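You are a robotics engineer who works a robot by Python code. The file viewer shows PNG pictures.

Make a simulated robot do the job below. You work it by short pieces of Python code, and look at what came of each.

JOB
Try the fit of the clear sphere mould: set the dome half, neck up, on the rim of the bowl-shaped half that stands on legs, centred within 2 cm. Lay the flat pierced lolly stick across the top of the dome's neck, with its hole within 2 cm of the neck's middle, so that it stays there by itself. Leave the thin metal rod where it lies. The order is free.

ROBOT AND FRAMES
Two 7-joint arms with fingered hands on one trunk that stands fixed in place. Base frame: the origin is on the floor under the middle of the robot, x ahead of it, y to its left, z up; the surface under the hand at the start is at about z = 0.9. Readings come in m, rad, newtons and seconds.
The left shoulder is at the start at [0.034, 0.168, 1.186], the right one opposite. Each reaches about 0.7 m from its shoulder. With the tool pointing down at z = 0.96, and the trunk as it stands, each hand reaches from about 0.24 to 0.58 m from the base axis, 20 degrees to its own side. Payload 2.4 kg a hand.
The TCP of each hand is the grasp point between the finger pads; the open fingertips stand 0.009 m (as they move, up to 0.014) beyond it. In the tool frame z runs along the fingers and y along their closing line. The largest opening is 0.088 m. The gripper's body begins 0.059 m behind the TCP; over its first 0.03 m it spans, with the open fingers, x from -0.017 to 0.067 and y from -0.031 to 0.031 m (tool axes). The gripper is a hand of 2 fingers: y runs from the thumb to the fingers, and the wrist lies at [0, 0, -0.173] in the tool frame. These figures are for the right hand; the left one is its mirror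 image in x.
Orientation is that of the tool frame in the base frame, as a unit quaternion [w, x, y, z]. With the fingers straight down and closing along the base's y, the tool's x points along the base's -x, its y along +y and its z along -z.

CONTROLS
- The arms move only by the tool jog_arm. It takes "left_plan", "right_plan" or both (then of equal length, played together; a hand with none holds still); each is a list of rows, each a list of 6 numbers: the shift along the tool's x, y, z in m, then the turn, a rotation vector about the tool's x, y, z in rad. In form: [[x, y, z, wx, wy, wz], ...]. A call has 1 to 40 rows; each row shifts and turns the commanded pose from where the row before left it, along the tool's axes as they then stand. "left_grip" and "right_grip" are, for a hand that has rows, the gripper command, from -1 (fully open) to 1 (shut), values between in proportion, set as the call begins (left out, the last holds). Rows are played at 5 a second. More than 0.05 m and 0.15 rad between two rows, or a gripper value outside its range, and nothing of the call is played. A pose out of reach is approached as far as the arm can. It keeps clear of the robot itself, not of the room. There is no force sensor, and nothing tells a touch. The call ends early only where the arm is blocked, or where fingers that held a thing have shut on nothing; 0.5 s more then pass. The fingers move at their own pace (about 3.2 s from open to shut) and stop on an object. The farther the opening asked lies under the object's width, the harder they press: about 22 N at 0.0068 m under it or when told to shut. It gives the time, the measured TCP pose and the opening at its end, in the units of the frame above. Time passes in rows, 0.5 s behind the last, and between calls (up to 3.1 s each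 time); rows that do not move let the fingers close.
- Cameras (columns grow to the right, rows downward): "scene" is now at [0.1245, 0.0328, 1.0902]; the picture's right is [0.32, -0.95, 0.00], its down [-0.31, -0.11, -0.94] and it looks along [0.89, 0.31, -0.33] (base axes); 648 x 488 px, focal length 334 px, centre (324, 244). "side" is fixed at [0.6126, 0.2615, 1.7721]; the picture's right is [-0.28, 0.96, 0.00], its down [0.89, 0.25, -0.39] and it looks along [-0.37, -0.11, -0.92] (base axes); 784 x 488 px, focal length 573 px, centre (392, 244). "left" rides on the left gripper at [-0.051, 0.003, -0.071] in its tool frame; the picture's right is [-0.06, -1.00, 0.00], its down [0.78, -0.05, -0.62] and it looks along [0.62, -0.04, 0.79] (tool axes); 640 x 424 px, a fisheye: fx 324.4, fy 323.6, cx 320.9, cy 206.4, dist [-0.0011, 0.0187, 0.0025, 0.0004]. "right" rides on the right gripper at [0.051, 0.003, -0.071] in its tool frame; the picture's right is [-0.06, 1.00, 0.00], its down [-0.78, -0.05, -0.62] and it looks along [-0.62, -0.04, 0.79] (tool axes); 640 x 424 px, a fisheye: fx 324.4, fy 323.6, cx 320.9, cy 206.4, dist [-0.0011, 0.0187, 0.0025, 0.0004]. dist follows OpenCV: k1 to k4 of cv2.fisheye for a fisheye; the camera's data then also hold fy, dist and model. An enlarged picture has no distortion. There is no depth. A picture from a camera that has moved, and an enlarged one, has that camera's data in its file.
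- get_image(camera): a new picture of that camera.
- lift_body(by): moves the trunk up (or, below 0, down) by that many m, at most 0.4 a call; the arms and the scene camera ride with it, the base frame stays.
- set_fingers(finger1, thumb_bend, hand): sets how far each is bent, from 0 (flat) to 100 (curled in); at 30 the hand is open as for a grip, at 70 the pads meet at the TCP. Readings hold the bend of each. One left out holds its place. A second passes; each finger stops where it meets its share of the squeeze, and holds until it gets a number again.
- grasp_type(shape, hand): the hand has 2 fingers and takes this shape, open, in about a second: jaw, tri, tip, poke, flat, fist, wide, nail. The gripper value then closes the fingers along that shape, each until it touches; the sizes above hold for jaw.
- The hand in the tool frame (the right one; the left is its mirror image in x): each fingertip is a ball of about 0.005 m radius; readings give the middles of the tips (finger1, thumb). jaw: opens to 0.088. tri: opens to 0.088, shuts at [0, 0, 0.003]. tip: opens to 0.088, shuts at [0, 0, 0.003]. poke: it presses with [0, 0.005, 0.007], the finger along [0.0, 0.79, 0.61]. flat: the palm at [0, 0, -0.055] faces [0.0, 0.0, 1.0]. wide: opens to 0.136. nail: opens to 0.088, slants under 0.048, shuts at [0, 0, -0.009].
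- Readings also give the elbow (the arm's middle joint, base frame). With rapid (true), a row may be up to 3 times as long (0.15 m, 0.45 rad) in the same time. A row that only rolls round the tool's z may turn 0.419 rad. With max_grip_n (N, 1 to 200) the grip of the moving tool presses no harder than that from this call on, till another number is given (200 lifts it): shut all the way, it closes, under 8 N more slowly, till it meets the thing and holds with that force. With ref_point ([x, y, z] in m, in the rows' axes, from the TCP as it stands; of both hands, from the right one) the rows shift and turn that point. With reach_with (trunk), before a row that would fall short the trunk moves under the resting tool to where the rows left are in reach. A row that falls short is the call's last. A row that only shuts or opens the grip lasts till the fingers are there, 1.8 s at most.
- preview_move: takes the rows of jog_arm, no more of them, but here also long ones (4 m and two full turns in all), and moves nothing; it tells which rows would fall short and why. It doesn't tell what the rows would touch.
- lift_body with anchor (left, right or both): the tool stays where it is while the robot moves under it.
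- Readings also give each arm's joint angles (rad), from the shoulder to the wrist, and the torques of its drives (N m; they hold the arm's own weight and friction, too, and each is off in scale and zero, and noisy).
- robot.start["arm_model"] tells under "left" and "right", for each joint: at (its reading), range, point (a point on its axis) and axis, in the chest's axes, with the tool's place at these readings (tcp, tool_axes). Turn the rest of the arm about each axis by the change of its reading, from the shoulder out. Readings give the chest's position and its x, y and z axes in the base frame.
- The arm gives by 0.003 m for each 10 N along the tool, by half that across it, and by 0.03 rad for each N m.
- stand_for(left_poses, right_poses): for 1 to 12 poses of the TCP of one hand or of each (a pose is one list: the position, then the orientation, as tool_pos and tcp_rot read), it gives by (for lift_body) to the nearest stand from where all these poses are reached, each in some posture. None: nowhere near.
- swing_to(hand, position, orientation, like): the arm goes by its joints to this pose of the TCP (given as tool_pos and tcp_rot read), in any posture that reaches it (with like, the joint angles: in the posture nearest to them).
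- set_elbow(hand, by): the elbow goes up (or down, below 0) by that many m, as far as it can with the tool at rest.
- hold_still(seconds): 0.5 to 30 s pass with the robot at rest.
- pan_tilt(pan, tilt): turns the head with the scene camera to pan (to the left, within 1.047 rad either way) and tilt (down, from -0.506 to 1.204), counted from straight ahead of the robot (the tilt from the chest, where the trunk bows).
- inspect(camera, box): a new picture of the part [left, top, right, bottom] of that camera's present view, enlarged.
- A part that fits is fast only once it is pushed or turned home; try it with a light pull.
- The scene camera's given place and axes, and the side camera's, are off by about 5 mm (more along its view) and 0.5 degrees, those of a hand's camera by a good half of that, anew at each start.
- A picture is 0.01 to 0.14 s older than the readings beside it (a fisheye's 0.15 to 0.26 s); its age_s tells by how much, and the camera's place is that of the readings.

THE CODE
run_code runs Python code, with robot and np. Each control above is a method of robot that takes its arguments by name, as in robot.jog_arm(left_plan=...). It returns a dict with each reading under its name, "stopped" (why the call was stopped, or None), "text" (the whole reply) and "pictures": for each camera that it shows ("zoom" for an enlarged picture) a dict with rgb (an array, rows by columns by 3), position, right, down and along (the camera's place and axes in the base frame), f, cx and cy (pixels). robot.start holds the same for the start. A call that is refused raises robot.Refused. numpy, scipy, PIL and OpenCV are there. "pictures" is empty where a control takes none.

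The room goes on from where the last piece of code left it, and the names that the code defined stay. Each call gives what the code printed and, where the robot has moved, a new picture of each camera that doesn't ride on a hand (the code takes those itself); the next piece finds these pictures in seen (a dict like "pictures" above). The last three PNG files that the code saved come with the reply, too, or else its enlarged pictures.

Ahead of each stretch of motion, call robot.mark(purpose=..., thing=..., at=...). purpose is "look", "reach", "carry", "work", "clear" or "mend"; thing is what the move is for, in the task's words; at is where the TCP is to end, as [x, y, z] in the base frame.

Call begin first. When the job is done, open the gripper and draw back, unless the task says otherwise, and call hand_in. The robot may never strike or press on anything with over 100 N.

Request:
begin()

```text
The code runs in /workdir/runs/start0.
clock: 0.0
left_tool_pos: [0.3283, 0.3305, 1.218]
left_tcp_rot: [-0.001, 0.001, 1.0, -0.001]
left_finger_gap: 0.088
left_shape: jaw
left_bend: [30.0, 30.0]
left_fingertips: [[0.0002, 0.0492, 0.0033], [0.0, -0.0496, 0.0034]]
left_joint angles: [2.539, 1.196, -1.946, 1.665, 1.946, -2.014, 2.063]
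left_joint torques: [4.76, -5.9, 2.7, -1.09, -0.08, 0.0, 0.05]
left_elbow: [0.1182, 0.4094, 1.2768]
right_tool_pos: [0.3583, 0.012, 1.1284]
right_tcp_rot: [-0.001, -0.001, 1.0, -0.001]
right_finger_gap: 0.088
right_shape: jaw
right_bend: [30.0, 30.0]
right_fingertips: [[-0.0003, 0.0482, 0.0036], [-0.0007, -0.0489, 0.0026]]
right_joint angles: [1.618, 0.25, -1.124, 1.705, 1.62, -2.012, -0.108]
right_joint torques: [9.38, 0.33, 3.25, 0.06, 0.0, 0.05, -0.05]
right_elbow: [0.3019, -0.2127, 1.195]
trunk travel left (down, up): [-0.416, 0.434]
chest position: [0.0185, 0.0021, 1.1873]
chest axes: [[0.9982, 0.0003, -0.0601], [-0.0004, 1.0, -0.0014], [0.0601, 0.0014, 0.9982]]
head pan, tilt: [0.33, 0.333]
at 0 s; pictures: scene, side
```

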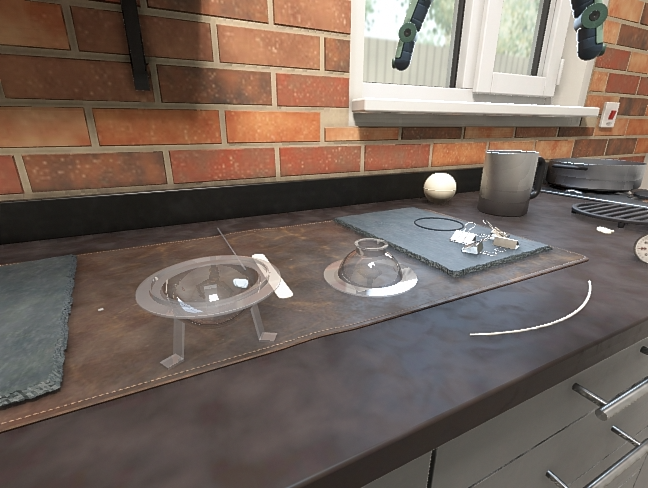

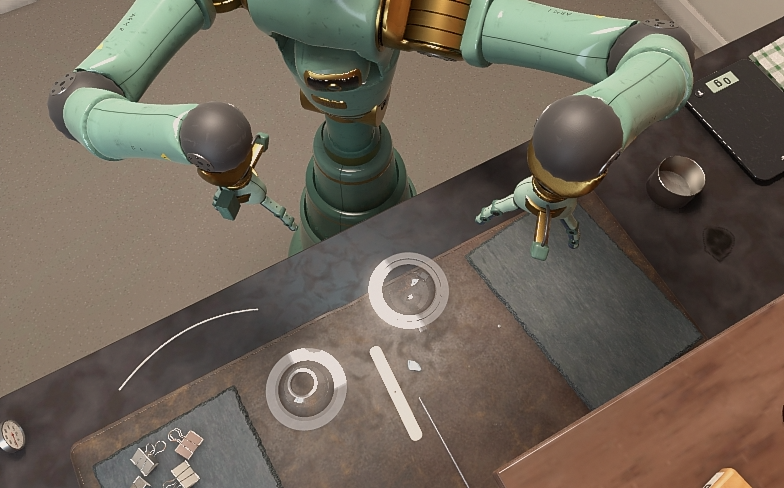

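```python
import numpy as np, cv2
from PIL import Image
print(robot.start.keys())
for k,v in robot.start['pictures'].items():
    print(k,{a:(b if a!='rgb' else b.shape) for a,b in v.items()})
print(robot.start['arm_model'])
z1=robot.inspect(camera='side',box=[250,235,480,450])
z2=robot.inspect(camera='scene',box=[120,220,310,380])
z3=robot.inspect(camera='scene',box=[310,220,430,310])
for z in (z1,z2,z3):
    print(z['text']); print({a:(b if a!='rgb' else b.shape) for a,b in z['pictures']['zoom'].items()})
```

```text
dict_keys(['stopped', 'text', 'clock', 'left_tool_pos', 'left_tcp_rot', 'left_finger_gap', 'left_shape', 'left_bend', 'left_fingertips', 'left_joint angles', 'left_joint torques', 'left_elbow', 'right_tool_pos', 'right_tcp_rot', 'right_finger_gap', 'right_shape', 'right_bend', 'right_fingertips', 'right_joint angles', 'right_joint torques', 'right_elbow', 'trunk travel left (down, up)', 'chest position', 'chest axes', 'head pan, tilt', 'pictures', 'arm_model'])
scene {'position': array([0.1245, 0.0328, 1.0902]), 'right': array([ 3.240e-01, -9.461e-01,  3.000e-04]), 'down': array([-0.3119, -0.1071, -0.944 ]), 'along': array([ 0.8932,  0.3058, -0.3298]), 'f': 334.1, 'cx': 324.0, 'cy': 244.0, 'age_s': 0.03, 'rgb': (488, 648, 3)}
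right {'position': array([0.3059, 0.0166, 1.2006]), 'right': array([ 0.0597,  0.9982, -0.0019]), 'down': array([ 0.7847, -0.0458,  0.618 ]), 'along': array([ 0.6169, -0.0384, -0.7861]), 'f': 324.4, 'cx': 320.9, 'cy': 206.4, 'fy': 323.6, 'dist': array([-0.0011,  0.0187,  0.0025,  0.0004]), 'model': 'fisheye', 'age_s': 0.188, 'rgb': (424, 640, 3)}
left {'position': array([0.3797, 0.3334, 1.2896]), 'right': array([ 0.0618, -0.9981, -0.    ]), 'down': array([-0.7838, -0.0485,  0.6191]), 'along': array([-0.6179, -0.0383, -0.7853]), 'f': 324.4, 'cx': 320.9, 'cy': 206.4, 'fy': 323.6, 'dist': array([-0.0011,  0.0187,  0.0025,  0.0004]), 'model': 'fisheye', 'age_s': 0.191, 'rgb': (424, 640, 3)}
side {'position': array([0.6126, 0.2615, 1.7721]), 'right': array([-0.2754,  0.9613,  0.    ]), 'down': array([ 0.8859,  0.2537, -0.3883]), 'along': array([-0.3733, -0.1069, -0.9215]), 'f': 573.1, 'cx': 392.0, 'cy': 244.0, 'age_s': 0.063, 'rgb': (488, 784, 3)}
{'left': {'at': [2.53945, 1.19555, -1.94534, 1.66539, 1.94569, -2.01481, 2.06385], 'range': [[-1.15192, 2.96706], [-0.40143, 2.56563], [-2.56563, 2.56563], [0.03491, 2.51327], [-2.86234, 2.86234], [-2.00713, 2.00713], [-3.00197, 3.00197]], 'point': [[0.0161, 0.1021, 0.0004], [0.0161, 0.1662, 0.0005], [0.0328, 0.2416, 0.0251], [0.0936, 0.4083, 0.0966], [0.1626, 0.3986, 0.1444], [0.2928, 0.326, 0.2255], [0.2963, 0.3261, 0.1706]], 'axis': [[0.0001, -1.0, -0.0014], [-0.8259, -0.0009, 0.5637], [-0.2065, -0.93, -0.3039], [0.5768, 0.1352, -0.8056], [-0.7673, 0.4279, -0.4776], [-0.4719, -0.8811, -0.0312], [-0.0625, -0.0019, 0.998]], 'slides': [False, False, False, False, False, False, False], 'tcp': [0.3037, 0.3263, 0.0527], 'tool_axes': [[-0.998, -0.0004, -0.0625], [-0.0005, 1.0, 0.0019], [0.0625, 0.0019, -0.998]]}, 'right': {'at': [1.61722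, 0.24871, -1.12469, 1.70449, 1.62036, -2.01149, -0.10751], 'range': [[-1.15192, 2.96706], [-0.40143, 2.56563], [-2.56563, 2.56563], [0.03491, 2.51327], [-2.86234, 2.86234], [-2.00713, 2.00713], [-3.00197, 3.00197]], 'point': [[0.0161, -0.1054, 0.0001], [0.0161, -0.1695, 0.0], [0.0946, -0.1894, 0.0039], [0.2834, -0.212, 0.0251], [0.316, -0.1438, 0.0626], [0.3278, 0.0088, 0.1361], [0.3312, 0.0089, 0.0812]], 'axis': [[0.0001, -1.0, -0.0014], [0.0498, 0.0014, -0.9988], [0.968, -0.2462, 0.0479], [-0.1509, -0.4194, 0.8952], [0.0695, 0.8988, 0.4328], [0.9924, -0.1065, 0.062], [0.0625, 0.0012, -0.998]], 'slides': [False, False, False, False, False, False, False], 'tcp': [0.3386, 0.009, -0.0367], 'tool_axes': [[-0.998, -0.0007, -0.0625], [-0.0008, 1.0, 0.0011], [0.0625, 0.0012, -0.998]]}}
2.27 times; it has an f, cx and cy of its own
{'position': array([0.6126, 0.2615, 1.7721]), 'right': array([-0.2754,  0.9613,  0.    ]), 'down': array([ 0.8859,  0.2537, -0.3883]), 'along': array([-0.3733, -0.1069, -0.9215]), 'f': 1300.9, 'cx': 453.3, 'cy': 20.4, 'age_s': 0.063, 'rgb': (488, 784, 3)}
3.05 times; it has an f, cx and cy of its own
{'position': array([0.1245, 0.0328, 1.0902]), 'right': array([ 3.240e-01, -9.461e-01,  3.000e-04]), 'down': array([-0.3119, -0.1071, -0.944 ]), 'along': array([ 0.8932,  0.3058, -0.3298]), 'f': 1019.0, 'cx': 656.5, 'cy': 73.2, 'age_s': 0.03, 'rgb': (488, 648, 3)}
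5.40 times; it has an f, cx and cy of its own
{'position': array([0.1245, 0.0328, 1.0902]), 'right': array([ 3.240e-01, -9.461e-01,  3.000e-04]), 'down': array([-0.3119, -0.1071, -0.944 ]), 'along': array([ 0.8932,  0.3058, -0.3298]), 'f': 1804.1, 'cx': 75.6, 'cy': 130.6, 'age_s': 0.03, 'rgb': (488, 648, 3)}
at 0 s; pictures: 002_zoom.png, 003_zoom.png, 004_zoom.png
```

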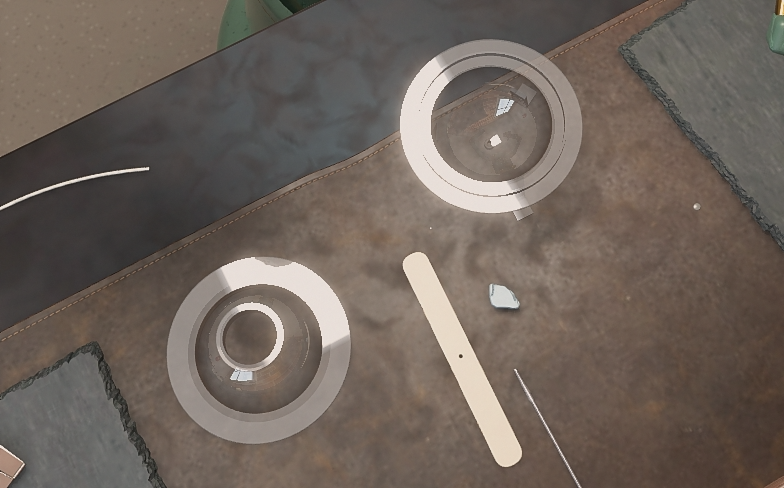

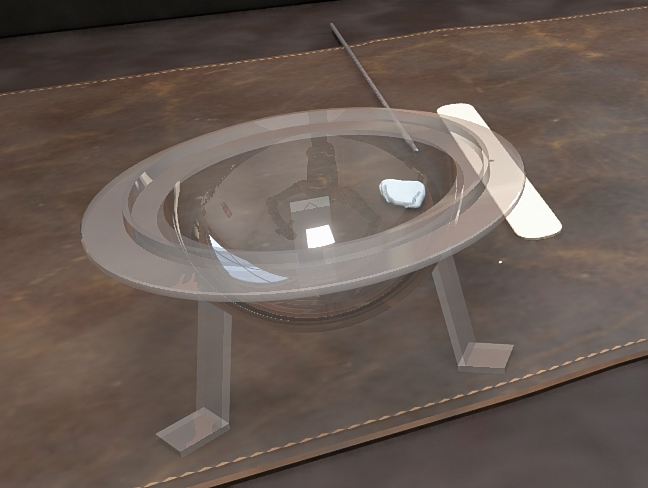

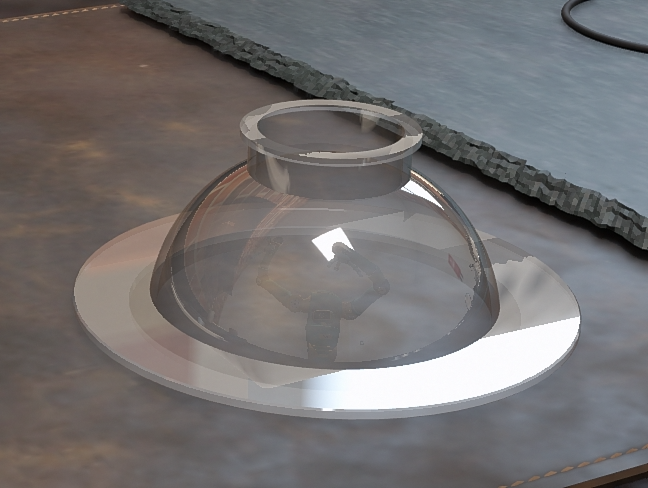

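```python
Z={}
Z['s_all']=z1['pictures']['zoom'];Z['c_bowl']=z2['pictures']['zoom'];Z['c_dome']=z3['pictures']['zoom']
Z['s_dome']=robot.inspect(camera='side',box=[241,346,372,430])['pictures']['zoom']
Z['s_bowl']=robot.inspect(camera='side',box=[340,248,476,336])['pictures']['zoom']
Z['s_stick']=robot.inspect(camera='side',box=[320,340,480,446])['pictures']['zoom']
```

```text
at 0 s; pictures: 005_zoom.png, 006_zoom.png, 007_zoom.png
```

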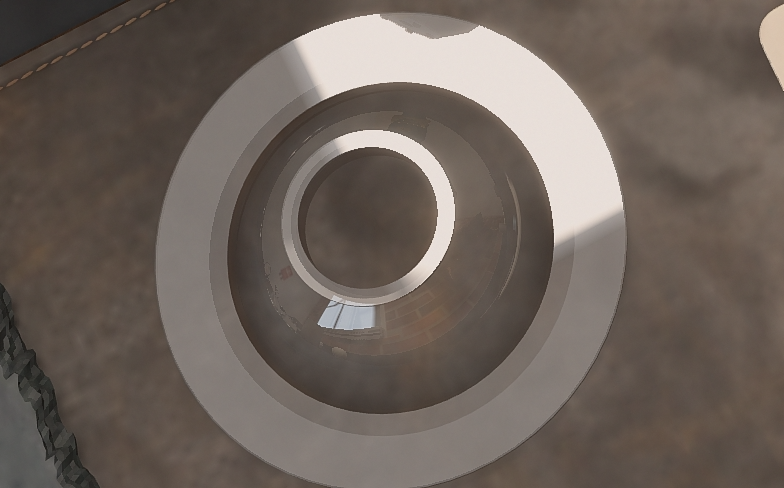

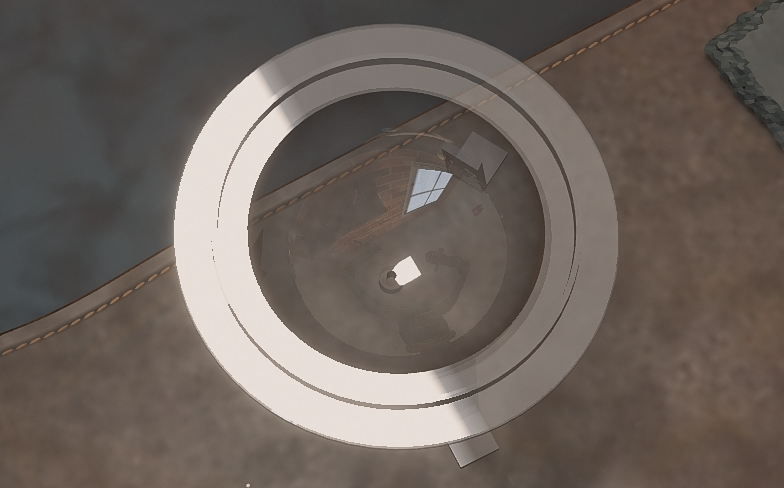

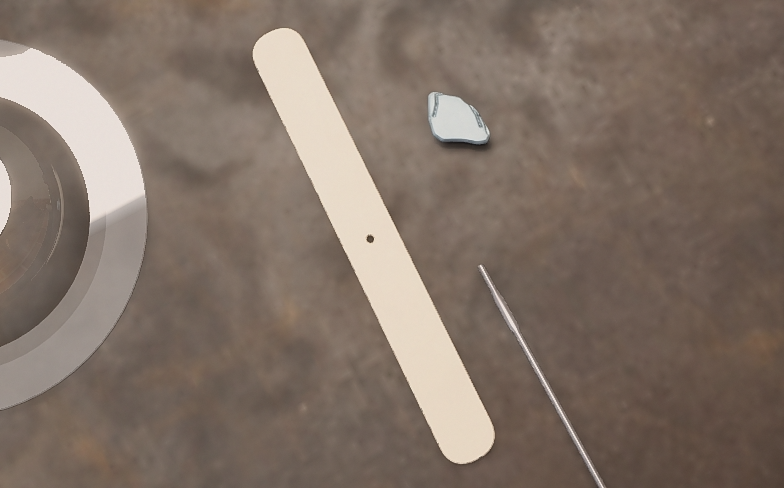

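```python
R0=robot.get_image(camera='right')['pictures']['right']
L0=robot.get_image(camera='left')['pictures']['left']
Image.fromarray(R0['rgb']).save('r0.png');Image.fromarray(L0['rgb']).save('l0.png')
```

```text
at 0 s; pictures: r0.png, l0.png
```

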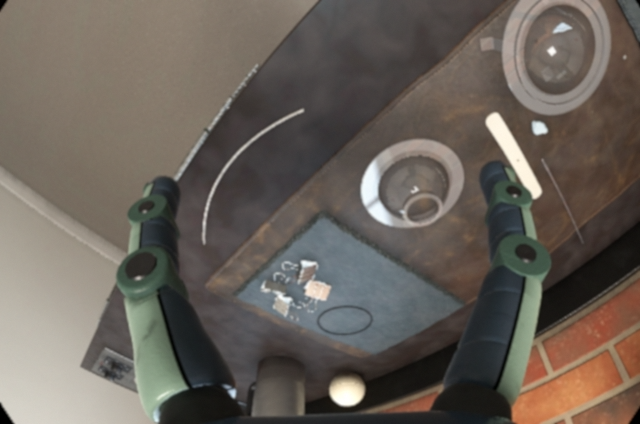

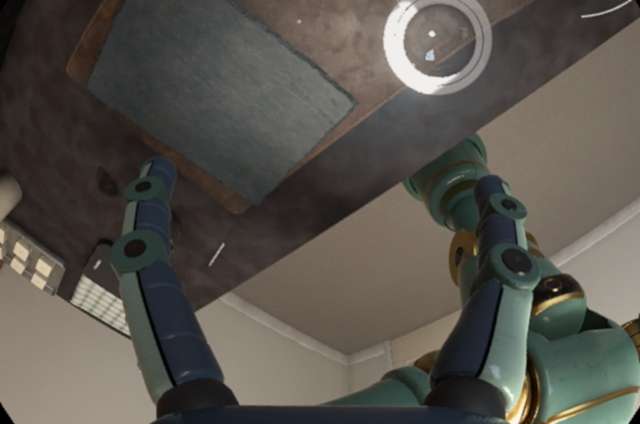

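```python
from scipy.optimize import least_squares
from scipy.spatial.transform import Rotation as Rot
def ray(c,u,v):
    if c.get('model')=='fisheye':
        K=np.array([[c['f'],0,c['cx']],[0,c['fy'],c['cy']],[0,0,1.]])
        x,y=cv2.fisheye.undistortPoints(np.array([[[u,v]]],float),K,np.array(c['dist'],float))[0,0]
    else:
        x=(u-c['cx'])/c['f'];y=(v-c['cy'])/c.get('fy',c['f'])
    d=np.array(c['along'])+x*np.array(c['right'])+y*np.array(c['down'])
    return np.array(c['position'],float),d/np.linalg.norm(d)
def proj(c,P):
    P=np.atleast_2d(P)-c['position']
    M=np.linalg.inv(np.array([c['right'],c['down'],c['along']]).T)
    q=P@M.T
    if c.get('model')=='fisheye':
        r=np.hypot(q[:,0],q[:,1]);th=np.arctan2(r,q[:,2]);k=c['dist']
        td=th*(1+k[0]*th**2+k[1]*th**4+k[2]*th**6+k[3]*th**8)
        return np.c_[c['f']*td*q[:,0]/r+c['cx'],c['fy']*td*q[:,1]/r+c['cy']]
    return np.c_[c['f']*q[:,0]/q[:,2]+c['cx'],c.get('fy',c['f'])*q[:,1]/q[:,2]+c['cy']]
def onz(c,u,v,z):
    o,d=ray(c,u,v);return o+d*(z-o[2])/d[2]
def tri(*obs):
    A=np.zeros((3,3));b=np.zeros(3);rs=[]
    for c,u,v in obs:
        o,d=ray(c,u,v);M=np.eye(3)-np.outer(d,d);A+=M;b+=M@o;rs.append((o,M))
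    p=np.linalg.solve(A,b)
    return p,[round(float(np.linalg.norm(M@(p-o))),4) for o,M in rs]
np.set_printoptions(precision=4,suppress=True)
print('hole',tri((Z['s_stick'],370,239),(Z['c_bowl'],491,160)))
print('near',tri((Z['s_stick'],272,30),(Z['c_bowl'],541,238)))
print('far',tri((Z['s_stick'],472,461),(Z['c_bowl'],453,104)))
print('rodtip',tri((Z['s_stick'],481,266),(Z['c_bowl'],417,151)))
print('speck',tri((Z['s_all'],430.5,228),(Z['c_bowl'],500,262)))
print('neck',tri((Z['s_dome'],369,217),(Z['c_dome'],331.5,128)))
print('foot',tri((Z['s_bowl'],474,132),(Z['c_bowl'],181,451)))
def fitc(obs,x0):
    def res(x):
        r=[]
        th=np.linspace(0,2*np.pi,1440)
        P=np.c_[x[0]+x[3]*np.cos(th),x[1]+x[3]*np.sin(th),x[2]+0*th]
        for c,pts in obs:
            uv=proj(c,P);dist=np.linalg.norm(x[:3]-c['position'])
            for p in pts:
                dd=np.linalg.norm(uv-p,axis=1);i=min(dd.argmin(),1438)
                t=uv[i+1]-uv[i];t/=np.linalg.norm(t);e=p-uv[i]
                r.append((t[0]*e[1]-t[1]*e[0])*dist/c['f']*1000)
        return np.array(r)
    s=least_squares(res,x0,diff_step=1e-4);return s.x,np.abs(s.fun).max()
print('lip',fitc([(Z['s_dome'],[(283,217),(455,215),(371,129),(367,305)]),(Z['c_dome'],[(240,126),(423,131),(331,99),(331,158)])],[.5,.1,.95,.02]))
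print('dome flange',fitc([(Z['s_dome'],[(156,262),(626,240),(402,12),(550,420),(230,427)]),(Z['c_dome'],[(74,290),(580,315),(331,411),(178,213),(500,239)])],[.5,.1,.9,.06]))
print('bowl flange',fitc([(Z['s_bowl'],[(174,236),(618,238),(394,24),(398,448)]),(Z['c_bowl'],[(81,236),(526,172),(350,107),(240,296)])],[.4,.2,.95,.06]))
```

```text
hole (array([0.4881, 0.2323, 0.9072]), [0.0015, 0.0015])
near (array([0.432 , 0.1824, 0.9064]), [0.0012, 0.0012])
far (array([0.544 , 0.2819, 0.907 ]), [0.0022, 0.0022])
rodtip (array([0.4865, 0.2685, 0.907 ]), [0.0013, 0.0013])
speck (array([0.412 , 0.1892, 0.9058]), [0.0012, 0.0012])
neck (array([0.5197, 0.1045, 0.9522]), [0.0006, 0.0006])
foot (array([0.2942, 0.2228, 0.9066]), [0.0011, 0.0011])
lip (array([0.5195, 0.1045, 0.9524, 0.021 ]), np.float64(0.8076787547582559))
dome flange (array([0.5195, 0.1044, 0.9104, 0.0596]), np.float64(1.0024035245771454))
bowl flange (array([0.3471, 0.2125, 0.962 , 0.06  ]), np.float64(1.789422275346769))
at 0 s; pictures: none, as the robot has not moved
```

```python
Z['c_bl']=robot.inspect(camera='scene',box=[128,250,228,325])['pictures']['zoom']
Z['c_br']=robot.inspect(camera='scene',box=[205,240,305,315])['pictures']['zoom']
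Z['r_all']=robot.inspect(camera='right',box=[345,0,640,240])['pictures']['zoom']
```

```text
at 0 s; pictures: 010_zoom.png, 011_zoom.png, 012_zoom.png
```

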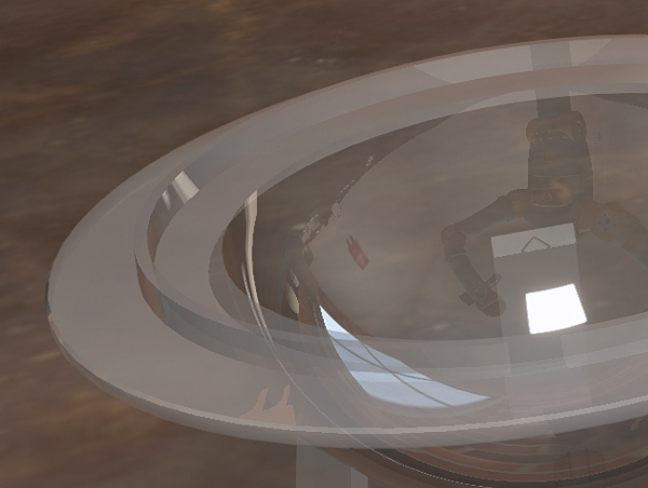

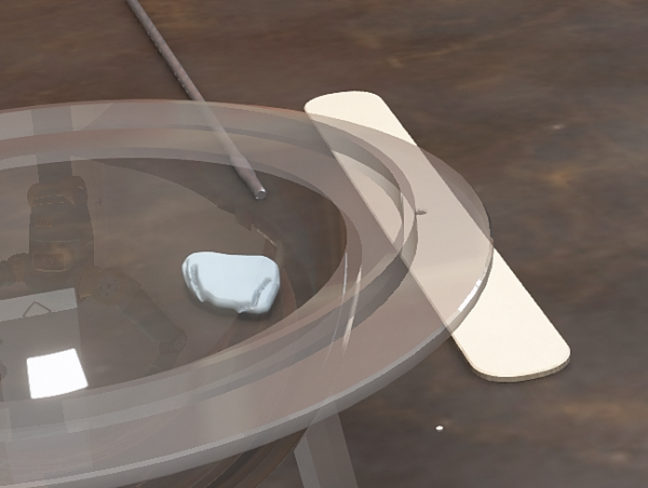

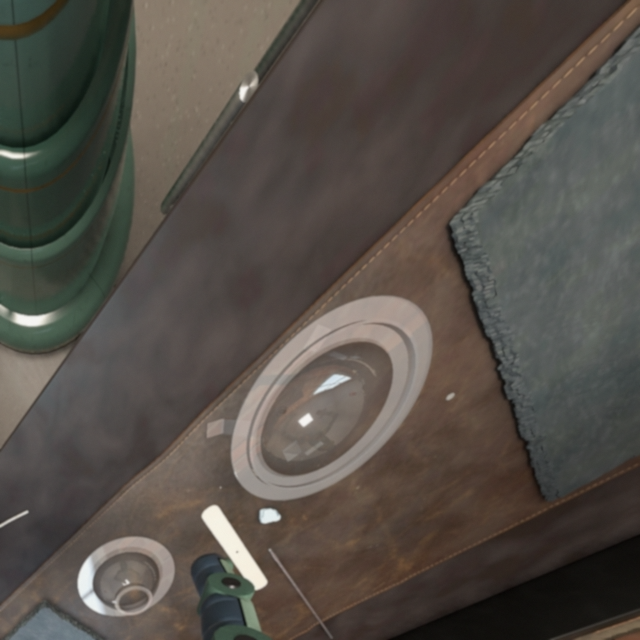

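```python
Z['r_dome']=robot.inspect(camera='right',box=[355,128,470,240])['pictures']['zoom']
Z['r_stick']=robot.inspect(camera='right',box=[470,100,570,205])['pictures']['zoom']
Z['l_bowl']=robot.inspect(camera='left',box=[378,0,498,100])['pictures']['zoom']
for k in ('r_dome','r_stick','l_bowl'):
    print({a:(b if a!='rgb' else b.shape) for a,b in Z[k].items()})
```

```text
{'position': array([0.3059, 0.0166, 1.2006]), 'right': array([ 0.0597,  0.9982, -0.0019]), 'down': array([ 0.7847, -0.0458,  0.618 ]), 'along': array([ 0.6169, -0.0384, -0.7861]), 'f': 1602.3, 'cx': -169.8, 'cy': 443.3, 'age_s': 0.188, 'rgb': (640, 640, 3)}
{'position': array([0.3059, 0.0166, 1.2006]), 'right': array([ 0.0597,  0.9982, -0.0019]), 'down': array([ 0.7847, -0.0458,  0.618 ]), 'along': array([ 0.6169, -0.0384, -0.7861]), 'f': 1264.3, 'cx': -625.5, 'cy': 593.5, 'age_s': 0.188, 'rgb': (640, 640, 3)}
{'position': array([0.3797, 0.3334, 1.2896]), 'right': array([ 0.0618, -0.9981, -0.    ]), 'down': array([-0.7838, -0.0485,  0.6191]), 'along': array([-0.6179, -0.0383, -0.7853]), 'f': 1208.9, 'cx': -223.2, 'cy': 1032.2, 'age_s': 0.191, 'rgb': (640, 640, 3)}
at 0 s; pictures: 013_zoom.png, 014_zoom.png, 015_zoom.png
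```

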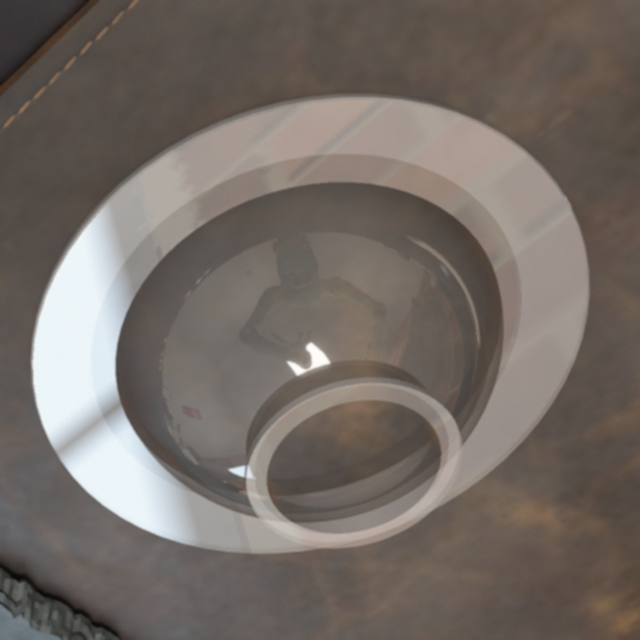

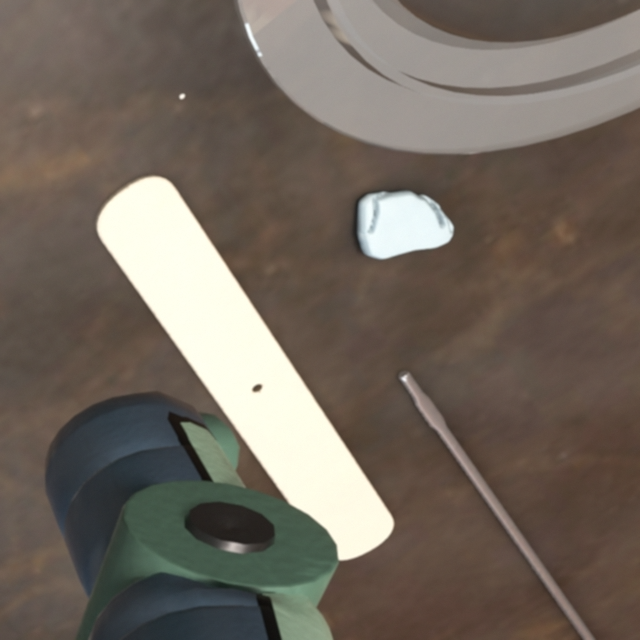

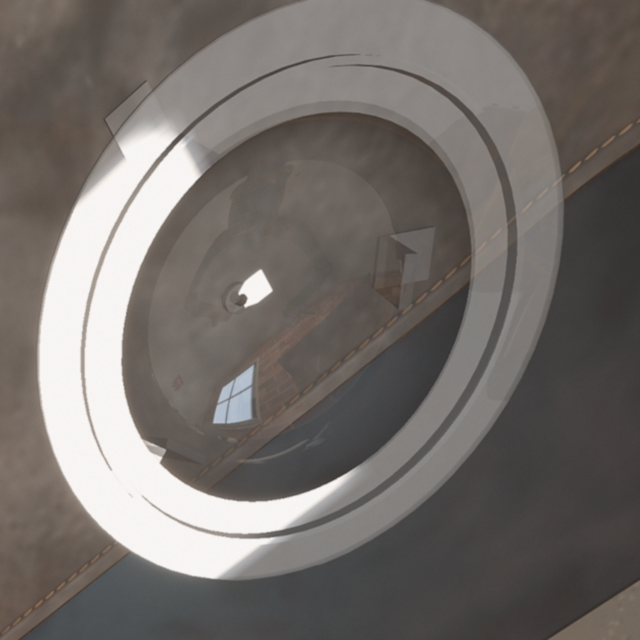

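```python
print('hole',tri((Z['s_stick'],370,239),(Z['c_br'],421,212),(Z['r_stick'],257,388)))
print('speck',tri((Z['s_all'],430.5,228),(Z['c_br'],439.5,428),(Z['r_stick'],181.5,96)))
print('rodtip',tri((Z['s_stick'],481,266),(Z['c_br'],262,194),(Z['r_stick'],403,376)))
lip_obs=[('s_dome',[(283,217),(455,215),(371,129),(367,305)]),('c_dome',[(240,126),(423,131),(331,99),(331,158)]),('r_dome',[(247,485),(464,440),(375,381),(330,548)])]
print('lip',fitc([(Z[k],p) for k,p in lip_obs],[.52,.1,.95,.02]))
df_obs=[('s_dome',[(156,262),(626,240),(402,12)]),('c_dome',[(74,290),(580,315),(331,411),(178,213),(500,239)]),('r_dome',[(32,365),(590,285),(365,97),(250,553)])]
print('dflange',fitc([(Z[k],p) for k,p in df_obs],[.52,.1,.91,.06]))
bf_obs=[('s_bowl',[(174,236),(618,238),(394,24),(398,448)]),('c_bowl',[(81,236),(526,172),(350,107),(240,296)]),('l_bowl',[(38,360),(563,225),(240,579),(100,157),(500,410)]),('r_all',[(231,455),(433,338),(385,295),(280,500)])]
print('bflange',fitc([(Z[k],p) for k,p in bf_obs],[.35,.21,.96,.06]))
for k,p in bf_obs:
    P=np.array([onz(Z[k],u,v,0.962) for u,v in p])
    s=least_squares(lambda x:np.hypot(P[:,0]-x[0],P[:,1]-x[1])-x[2],[.35,.2,.06]);print(k,s.x)
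# stick geometry
for n,(u,v) in dict(a=(254,62),b=(303,40),c=(443,450),d=(493,425),chip=(458,118)).items(): print(n,onz(Z['s_stick'],u,v,0.907))
def Rq(q): return Rot.from_quat([q[1],q[2],q[3],q[0]])
def qR(R): q=R.as_quat(); return [q[3],q[0],q[1],q[2]]
R0d=Rot.from_matrix(np.diag([-1,1,-1.]))
def down(yaw_deg): return Rot.from_euler('z',yaw_deg,degrees=True)*R0d
def rows_from(poses,p0,Ra):
    rows=[];p=np.array(p0,float);R=Ra
    for q,S in poses:
        rows.append([float(x) for x in np.r_[R.inv().apply(np.array(q)-p),(R.inv()*S).as_rotvec()]]);p=np.array(q,float);R=S
    return rows
st=robot.start
p0=np.array(st['left_tool_pos']);Ra=Rq(st['left_tcp_rot'])
for yaw in (0,42,-45,-138):
    rows=rows_from([([.5195,.1045,1.02],down(yaw)),([.5195,.1045,.955],down(yaw)),([.5195,.1045,1.04],down(yaw)),([.347,.2125,1.04],down(yaw)),([.347,.2125,1.01],down(yaw)),([.488,.232,1.0],down(yaw)),([.488,.232,.905],down(yaw))],p0,Ra)
    print(yaw,robot.preview_move(left_plan=rows)['text'])
```

```text
hole (array([0.4854, 0.2333, 0.9074]), [0.0042, 0.0012, 0.0052])
speck (array([0.409 , 0.19  , 0.9064]), [0.004, 0.0012, 0.005])
rodtip (array([0.4838, 0.2697, 0.9072]), [0.0041, 0.0011, 0.0051])
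lip (array([0.517 , 0.1062, 0.9518, 0.0215]), np.float64(3.8312931232112946))
dflange (array([0.516 , 0.1056, 0.9111, 0.0598]), np.float64(3.989857732146964))
bflange (array([0.3412, 0.2119, 0.9665, 0.0598]), np.float64(7.71225912322657))
s_bowl [0.3481 0.2115 0.0595]
c_bowl [0.3479 0.2142 0.0612]
l_bowl [0.3423 0.2094 0.0594]
r_all [0.3396 0.2158 0.0603]
a [0.4445 0.1787 0.907 ]
b [0.433  0.1921 0.907 ]
c [0.5444 0.2704 0.907 ]
d [0.533  0.2835 0.907 ]
chip [0.4437 0.2481 0.907 ]
0 every row is in reach
left fingertips at the last pose, as now bent (base frame): [[0.487, 0.28, 0.904], [0.488, 0.181, 0.904]]
42 left hand would fall short: row 4, 5 (row 4: joint 3, 7 at its end (1 is at the shoulder); short by 0.062 m and 0.017 rad; another posture of the arm reaches the last pose; with reach_with the robot looks for a place from which the rows are in reach)
left fingertips at the last pose, as now bent (base frame): [[0.455, 0.267, 0.904], [0.521, 0.194, 0.904]]
-45 every row is in reach
left fingertips at the last pose, as now bent (base frame): [[0.522, 0.266, 0.904], [0.452, 0.196, 0.904]]
-138 every row is in reach
left fingertips at the last pose, as now bent (base frame): [[0.521, 0.195, 0.904], [0.454, 0.268, 0.904]]
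at 0 s; pictures: scene, side
```

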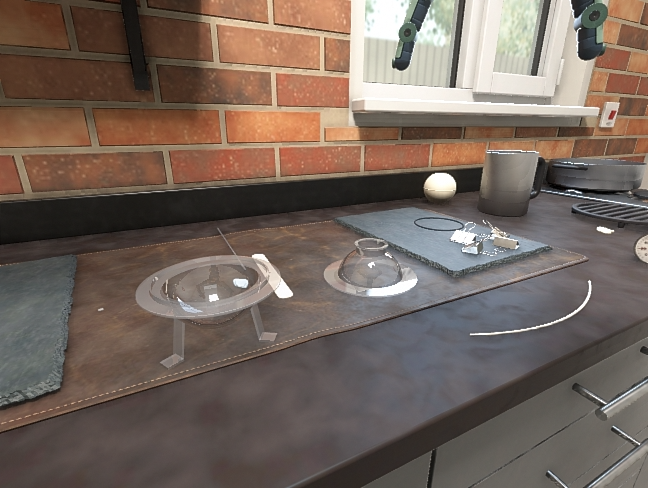

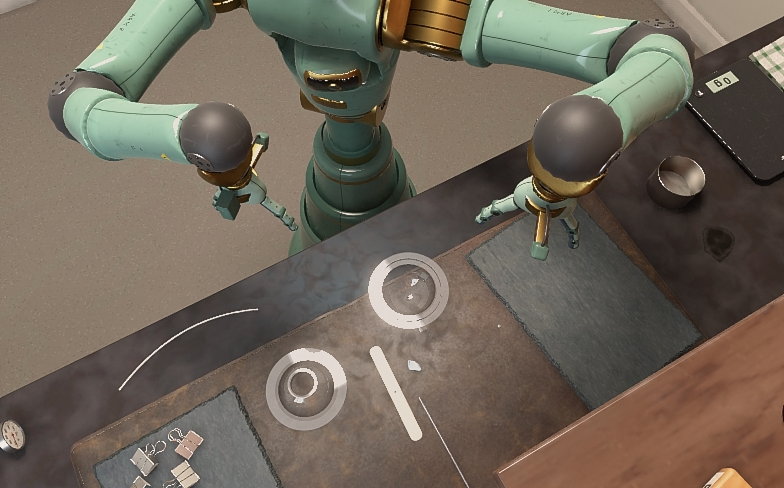

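```python
from scipy.spatial.transform import Slerp
S={'p':p0.copy(),'R':Ra,'last':st}
def g_of(w): return float(np.clip(1-w/0.044,-1,1))
def show(r):
    S['last']=r
    R=Rq(r['left_tcp_rot'])
    print('t',r['clock'],'stopped',r['stopped'],'pos',r['left_tool_pos'],'zaxis',R.apply([0,0,1]),'yaw',round(float(np.degrees(np.arctan2(*(-R.apply([1,0,0]))[[1,0]]))),2),'gap',r['left_finger_gap'])
    print('  tips',r['left_fingertips'],'bend',r['left_bend'],'q',r['left_joint angles'],'tau',r['left_joint torques'],'chest',r.get('chest position'))
def path(pts,R1,n,ease=True):
    # Bezier curve from the commanded pose through control points
    P=np.array([S['p']]+[np.array(p,float) for p in pts])
    ts=np.linspace(0,1,400);from math import comb
    k=len(P)-1
    C=sum(comb(k,i)*((1-ts)**(k-i)*ts**i)[:,None]*P[i] for i in range(k+1))
    s=np.r_[0,np.cumsum(np.linalg.norm(np.diff(C,axis=0),axis=1))+1e-9*np.arange(1,400)];s/=s[-1]
    u=np.arange(1,n+1)/n
    if ease:u=(1-np.cos(np.pi*u))/2
    sl=Slerp([0,1],Rot.concatenate([S['R'],R1]))
    return [(np.array([np.interp(a,s,C[:,j]) for j in range(3)]),sl(min(a,1.0))) for a in u]
def go(poses,**kw):
    rows=rows_from(poses,S['p'],S['R'])
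    r=robot.jog_arm(left_plan=rows,**kw)
    S['p']=np.array(poses[-1][0]);S['R']=poses[-1][1]
    show(r);return r
def prev(poses):
    rows=rows_from(poses,S['p'],S['R']);a=np.array(rows)
    print('max step',np.linalg.norm(a[:,:3],axis=1).max(),np.linalg.norm(a[:,3:],axis=1).max(),robot.preview_move(left_plan=rows)['text'])
for y in (42.5,50,58):
    prev([([.5195,.1045,1.04],down(0)),([.347,.2125,1.04],down(0)),([.486,.232,.98],down(y)),([.486,.232,.905],down(y))])
tgt=[.516,.105,1.005]
ps=path([[.48,.15,1.15],[.516,.105,1.09],tgt],down(0),16)
prev(ps)
```

```text
max step 0.3454235660750436 0.7417649320975901 every row is in reach
left fingertips at the last pose, as now bent (base frame): [[0.452, 0.267, 0.904], [0.52, 0.194, 0.904]]
max step 0.3454235660750436 0.8726646259971648 every row is in reach
left fingertips at the last pose, as now bent (base frame): [[0.448, 0.262, 0.904], [0.524, 0.199, 0.904]]
max step 0.3454235660750436 1.0122909661567114 every row is in reach
left fingertips at the last pose, as now bent (base frame): [[0.444, 0.257, 0.904], [0.528, 0.205, 0.904]]
max step 0.03794837905744085 0.00033790601189116564 every row is in reach
left fingertips at the last pose, as now bent (base frame): [[0.515, 0.153, 1.004], [0.516, 0.054, 1.004]]
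at 0 s; pictures: scene, side
```

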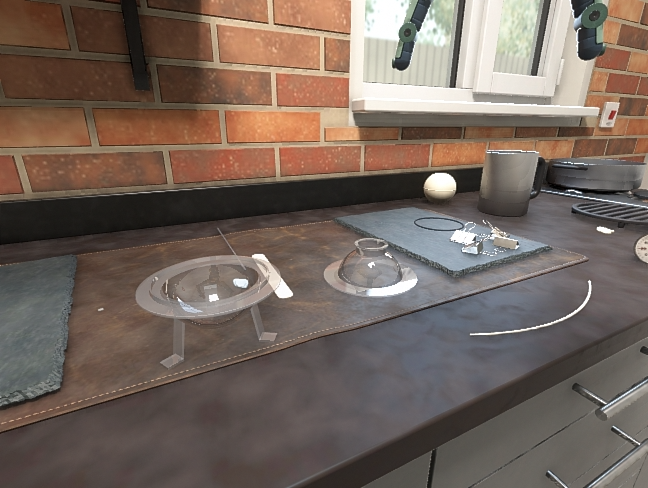

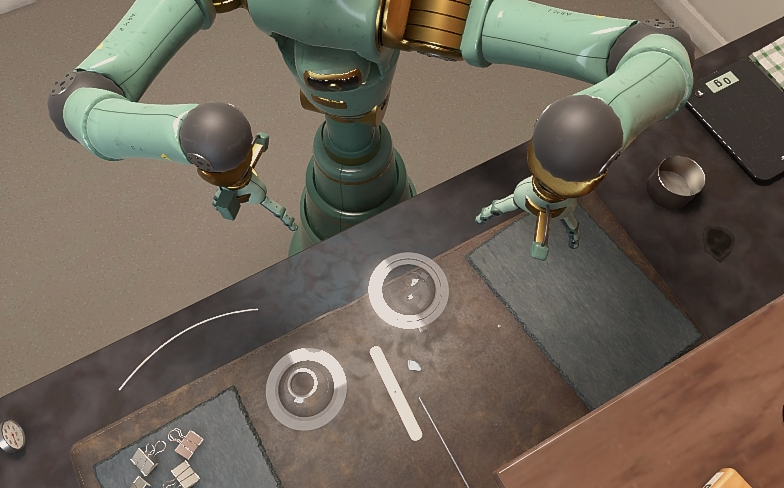

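```python
tgt=[.516,.105,0.995]
ps=path([[.48,.15,1.15],[.516,.105,1.08],tgt],down(0),16)
robot.mark(purpose='reach',thing='dome half',at=[.516,.105,.955])
r=go(ps,left_grip=g_of(0.062))
L1=robot.get_image(camera='left')['pictures']['left']
Image.fromarray(L1['rgb']).save('l1.png')
Z['c1']=robot.inspect(camera='scene',box=[280,150,480,300])['pictures']['zoom']
Image.fromarray(Z['c1']['rgb']).save('c1.png')
```

```text
t 3.6 stopped None pos [0.5162, 0.1044, 0.9962] zaxis [ 0.004  0.    -1.   ] yaw 0.11 gap 0.0605
  tips [[-0.0003, 0.0363, 0.0027], [0.0, -0.0373, 0.003]] bend [42.0, 43.0] q [1.784, 0.311, -1.983, 1.004, 1.892, -1.347, 2.199] tau [9.68, -1.24, 2.58, -1.23, -0.01, -0.07, 0.01] chest [0.0191, -0.0002, 1.1872]
at 4 s; pictures: scene, side, l1.png, c1.png
```

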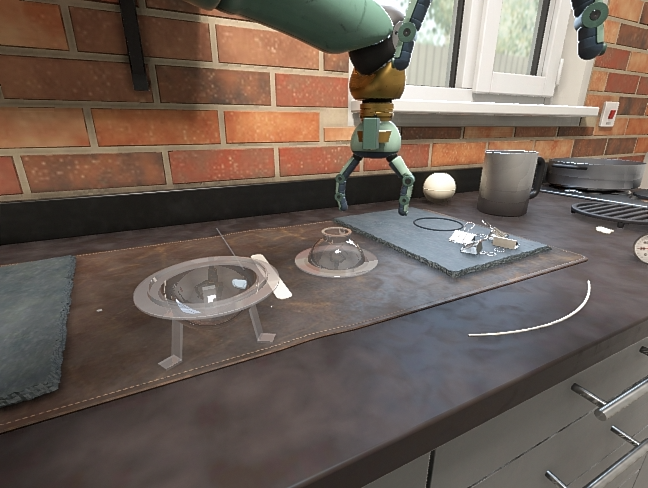

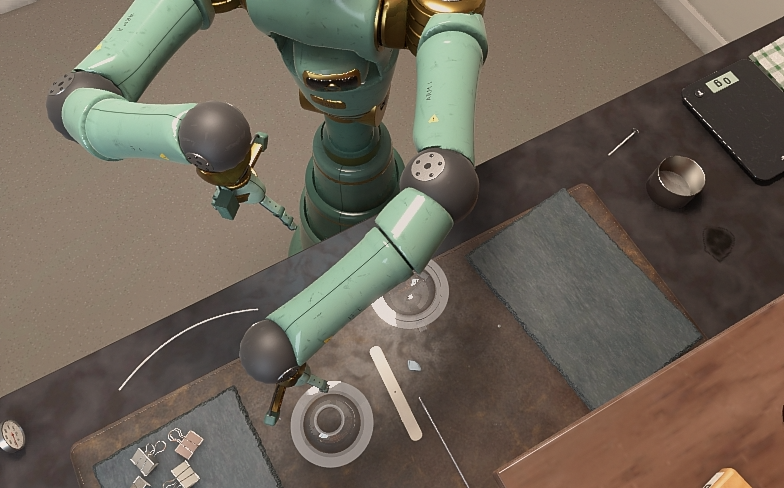

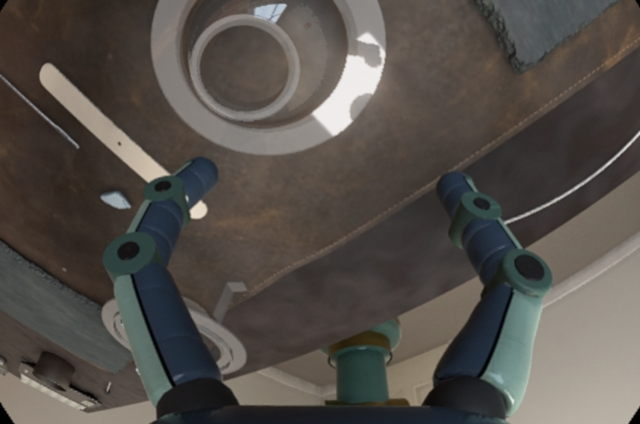

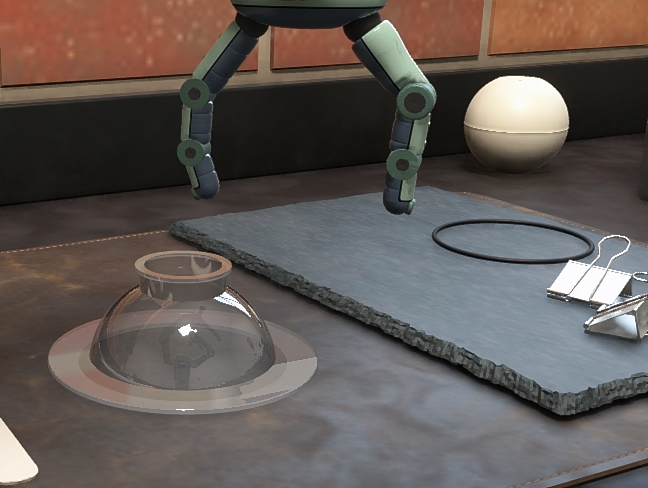

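```python
Z['s_dome2']=robot.inspect(camera='side',box=[261,380,403,470])['pictures']['zoom']
Z['c_dome2']=robot.inspect(camera='scene',box=[280,205,392,289])['pictures']['zoom']
Z['l_dome2']=robot.inspect(camera='left',box=[175,0,315,135])['pictures']['zoom']
for k in ('s_dome2','c_dome2','l_dome2'):
    print({a:(b if a!='rgb' else b.shape) for a,b in Z[k].items()})
```

```text
{'position': array([0.6126, 0.2615, 1.7721]), 'right': array([-0.2754,  0.9613,  0.    ]), 'down': array([ 0.8859,  0.2537, -0.3883]), 'along': array([-0.3733, -0.1069, -0.9215]), 'f': 3107.6, 'cx': 717.3, 'cy': -737.4, 'age_s': 0.094, 'rgb': (488, 784, 3)}
{'position': array([0.1255, 0.0316, 1.0908]), 'right': array([ 0.3236, -0.9462, -0.001 ]), 'down': array([-0.3129, -0.106 , -0.9439]), 'along': array([ 0.893 ,  0.3058, -0.3304]), 'f': 1933.0, 'cx': 254.6, 'cy': 226.6, 'age_s': 0.028, 'rgb': (488, 648, 3)}
{'position': array([0.5685, 0.106 , 1.0659]), 'right': array([ 0.0641, -0.9979, -0.0009]), 'down': array([-0.7858, -0.0511,  0.6163]), 'along': array([-0.6152, -0.0388, -0.7874]), 'f': 1110.5, 'cx': 643.6, 'cy': 888.9, 'age_s': 0.19, 'rgb': (640, 640, 3)}
at 4 s; pictures: 030_zoom.png, 031_zoom.png, 032_zoom.png
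```

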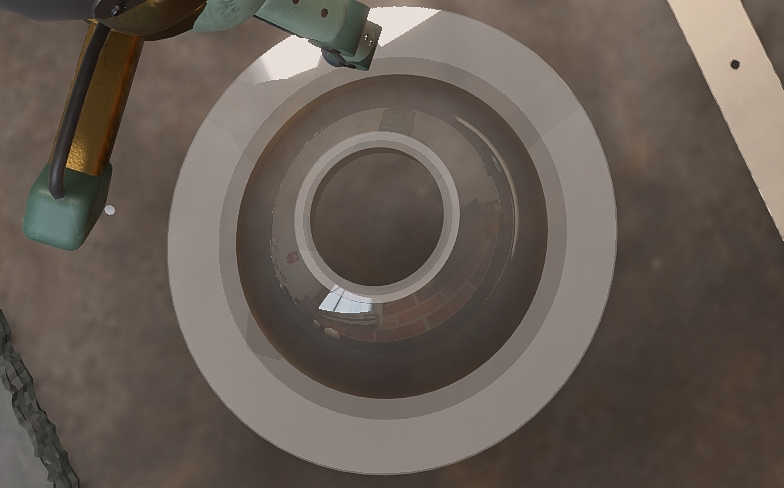

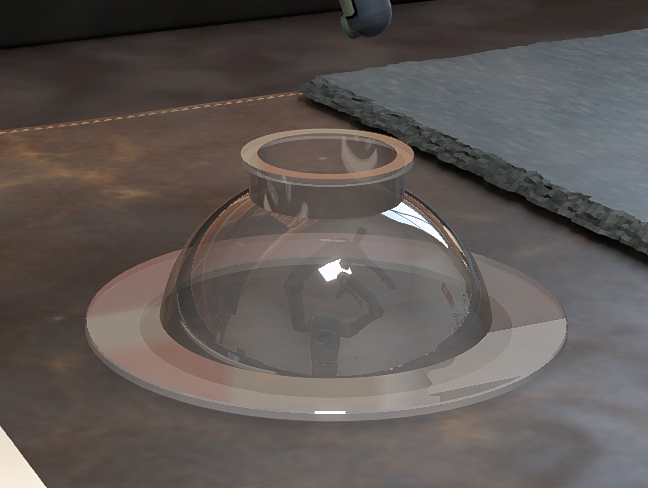

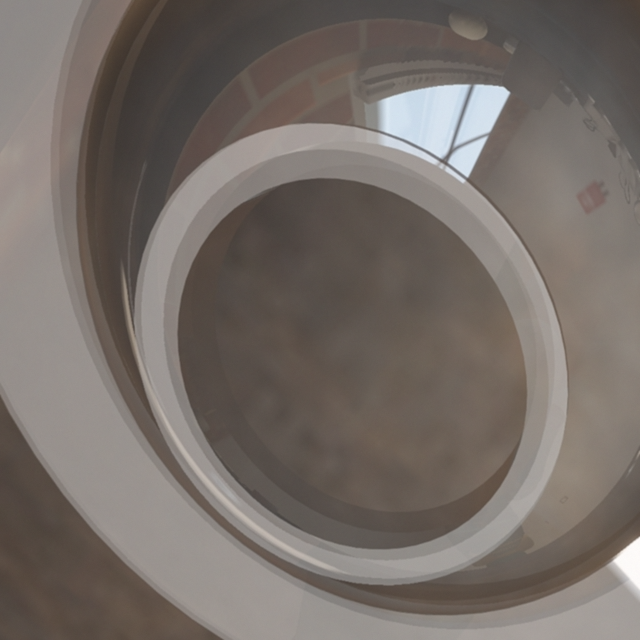

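```python
lip2=[('s_dome2',[(294.5,220),(459,215),(379,131),(375,302)]),('c_dome2',[(240,154),(415,156),(327,129),(327,181)]),('l_dome2',[(141,305),(567,385),(315,123),(385,584),(200,165),(520,525)])]
print('fixed',fitc([(Z[k],p) for k,p in lip2[:2]],[.56,.15,.95,.02]))
print('all',fitc([(Z[k],p) for k,p in lip2],[.56,.15,.95,.02]))
print('scene+hand',fitc([(Z[k],p) for k,p in lip2[1:]],[.56,.15,.95,.02]))
def circ_on(c,p,z):
    P=np.array([onz(c,u,v,z) for u,v in p])
    s=least_squares(lambda x:np.hypot(P[:,0]-x[0],P[:,1]-x[1])-x[2],[P[:,0].mean(),P[:,1].mean(),.03]);return s.x,np.abs(s.fun).max()
for z in (.948,.95,.952,.954): print(z,circ_on(Z['l_dome2'],lip2[2][1],z))
print('hole via left',onz(L1,119.5,143,0.907),tri((L1,119.5,143),(Z['c_br'],421,212),(Z['r_stick'],257,388)),tri((L1,119.5,143),(Z['r_stick'],257,388)))
# fingertip projection in scene cam
R=Rq(r['left_tcp_rot']);T=np.array(r['left_tool_pos'])+R.apply(r['left_fingertips'])
print(T,proj(Z['c1'],T),proj(L1,T),proj(Z['s_dome2'],T),proj(Z['c_dome2'],T))
prev([([.559,.157,.995],down(0)),([.559,.157,.95],down(0))])
```

```text
fixed (array([0.5557, 0.1573, 0.9521, 0.0212]), np.float64(2.7807459484464236))
all (array([0.5402, 0.1393, 0.9546, 0.0237]), np.float64(20.8742935992837))
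scene+hand (array([0.5356, 0.1368, 0.9567, 0.0228]), np.float64(14.325533841279942))
0.948 (array([0.5385, 0.1327, 0.021 ]), np.float64(0.0002726104122205107))
0.95 (array([0.539 , 0.1322, 0.0206]), np.float64(0.00026798597669915394))
0.952 (array([0.5395, 0.1318, 0.0203]), np.float64(0.00026336154117301974))
0.954 (array([0.5401, 0.1313, 0.0199]), np.float64(0.0002587371056285877))
hole via left [0.4859 0.225  0.907 ] (array([0.4828, 0.2315, 0.9071]), [0.0054, 0.0022, 0.0049]) (array([0.4823, 0.234 , 0.9029]), [0.0047, 0.0047])
[[0.5164 0.1407 0.9935]
 [0.5163 0.0671 0.9932]] [[203.677  195.7824]
 [399.3454 211.9292]] [[188.6556 187.2852]
 [441.8469 200.2814]] [[353.7071  18.8767]
 [ 73.8323 -64.1517]] [[363.6641  30.5008]
 [713.0655  59.3338]]
max step 0.06747592163134938 7.030373462210693e-20 left hand would fall short: row 2 (row 2: the arm is stretched; short by 0.034 m and 0.0 rad; the last pose is in reach with the trunk moved by -0.05 m; with reach_with the robot looks for a place from which the rows are in reach)
left fingertips at the last pose, as now bent (base frame): [[0.559, 0.192, 0.949], [0.559, 0.119, 0.949]]
at 4 s; pictures: scene, side
```

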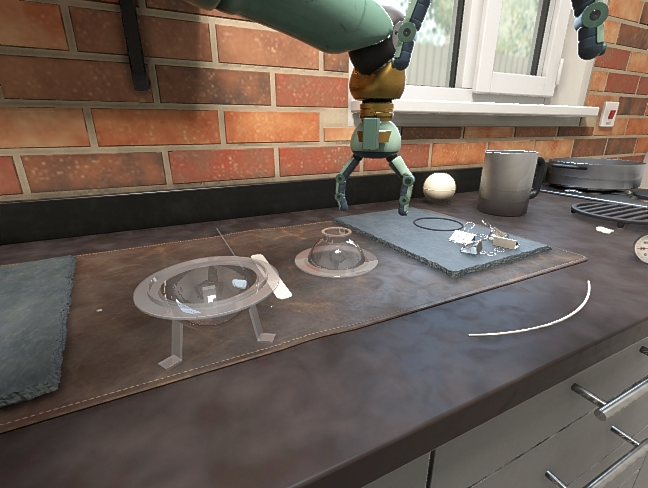

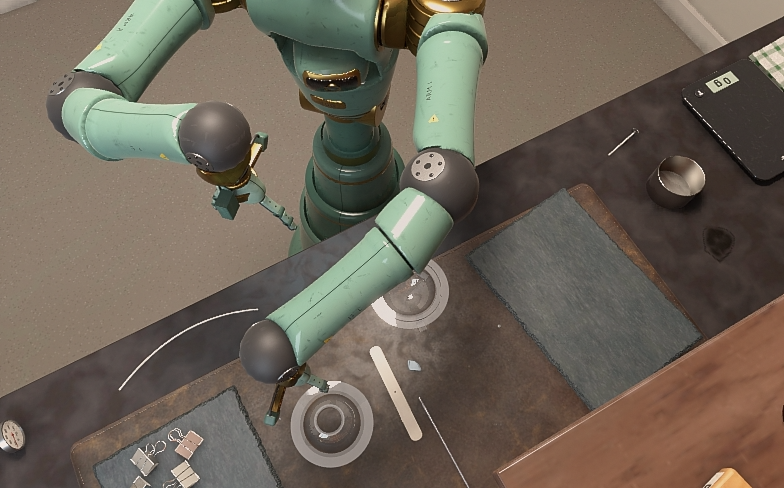

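```python
robot.mark(purpose='look',thing='dome half',at=[float(x) for x in S['p']])
r=robot.hold_still(seconds=0.5);show(r)
Z['s_dome2']=robot.inspect(camera='side',box=[261,380,403,474])['pictures']['zoom']
Z['c_dome2']=robot.inspect(camera='scene',box=[280,205,392,289])['pictures']['zoom']
L1=robot.get_image(camera='left')['pictures']['left']
Image.fromarray(Z['s_dome2']['rgb']).save('a.png');Image.fromarray(Z['c_dome2']['rgb']).save('b.png');Image.fromarray(L1['rgb']).resize((1280,848),Image.LANCZOS).save('c.png')
```

```text
t 4.3 stopped None pos [0.5186, 0.1038, 0.9957] zaxis [ 0.002  0.    -1.   ] yaw 0.11 gap 0.0605
  tips [[-0.0003, 0.0363, 0.0027], [0.0, -0.0373, 0.003]] bend [42.0, 43.0] q [1.782, 0.307, -1.983, 0.998, 1.892, -1.347, 2.197] tau [10.43, -0.44, 2.36, -1.42, -0.08, 0.01, 0.02] chest [0.0191, -0.0002, 1.1872]
at 4 s; pictures: scene, side, a.png, b.png, c.png
```

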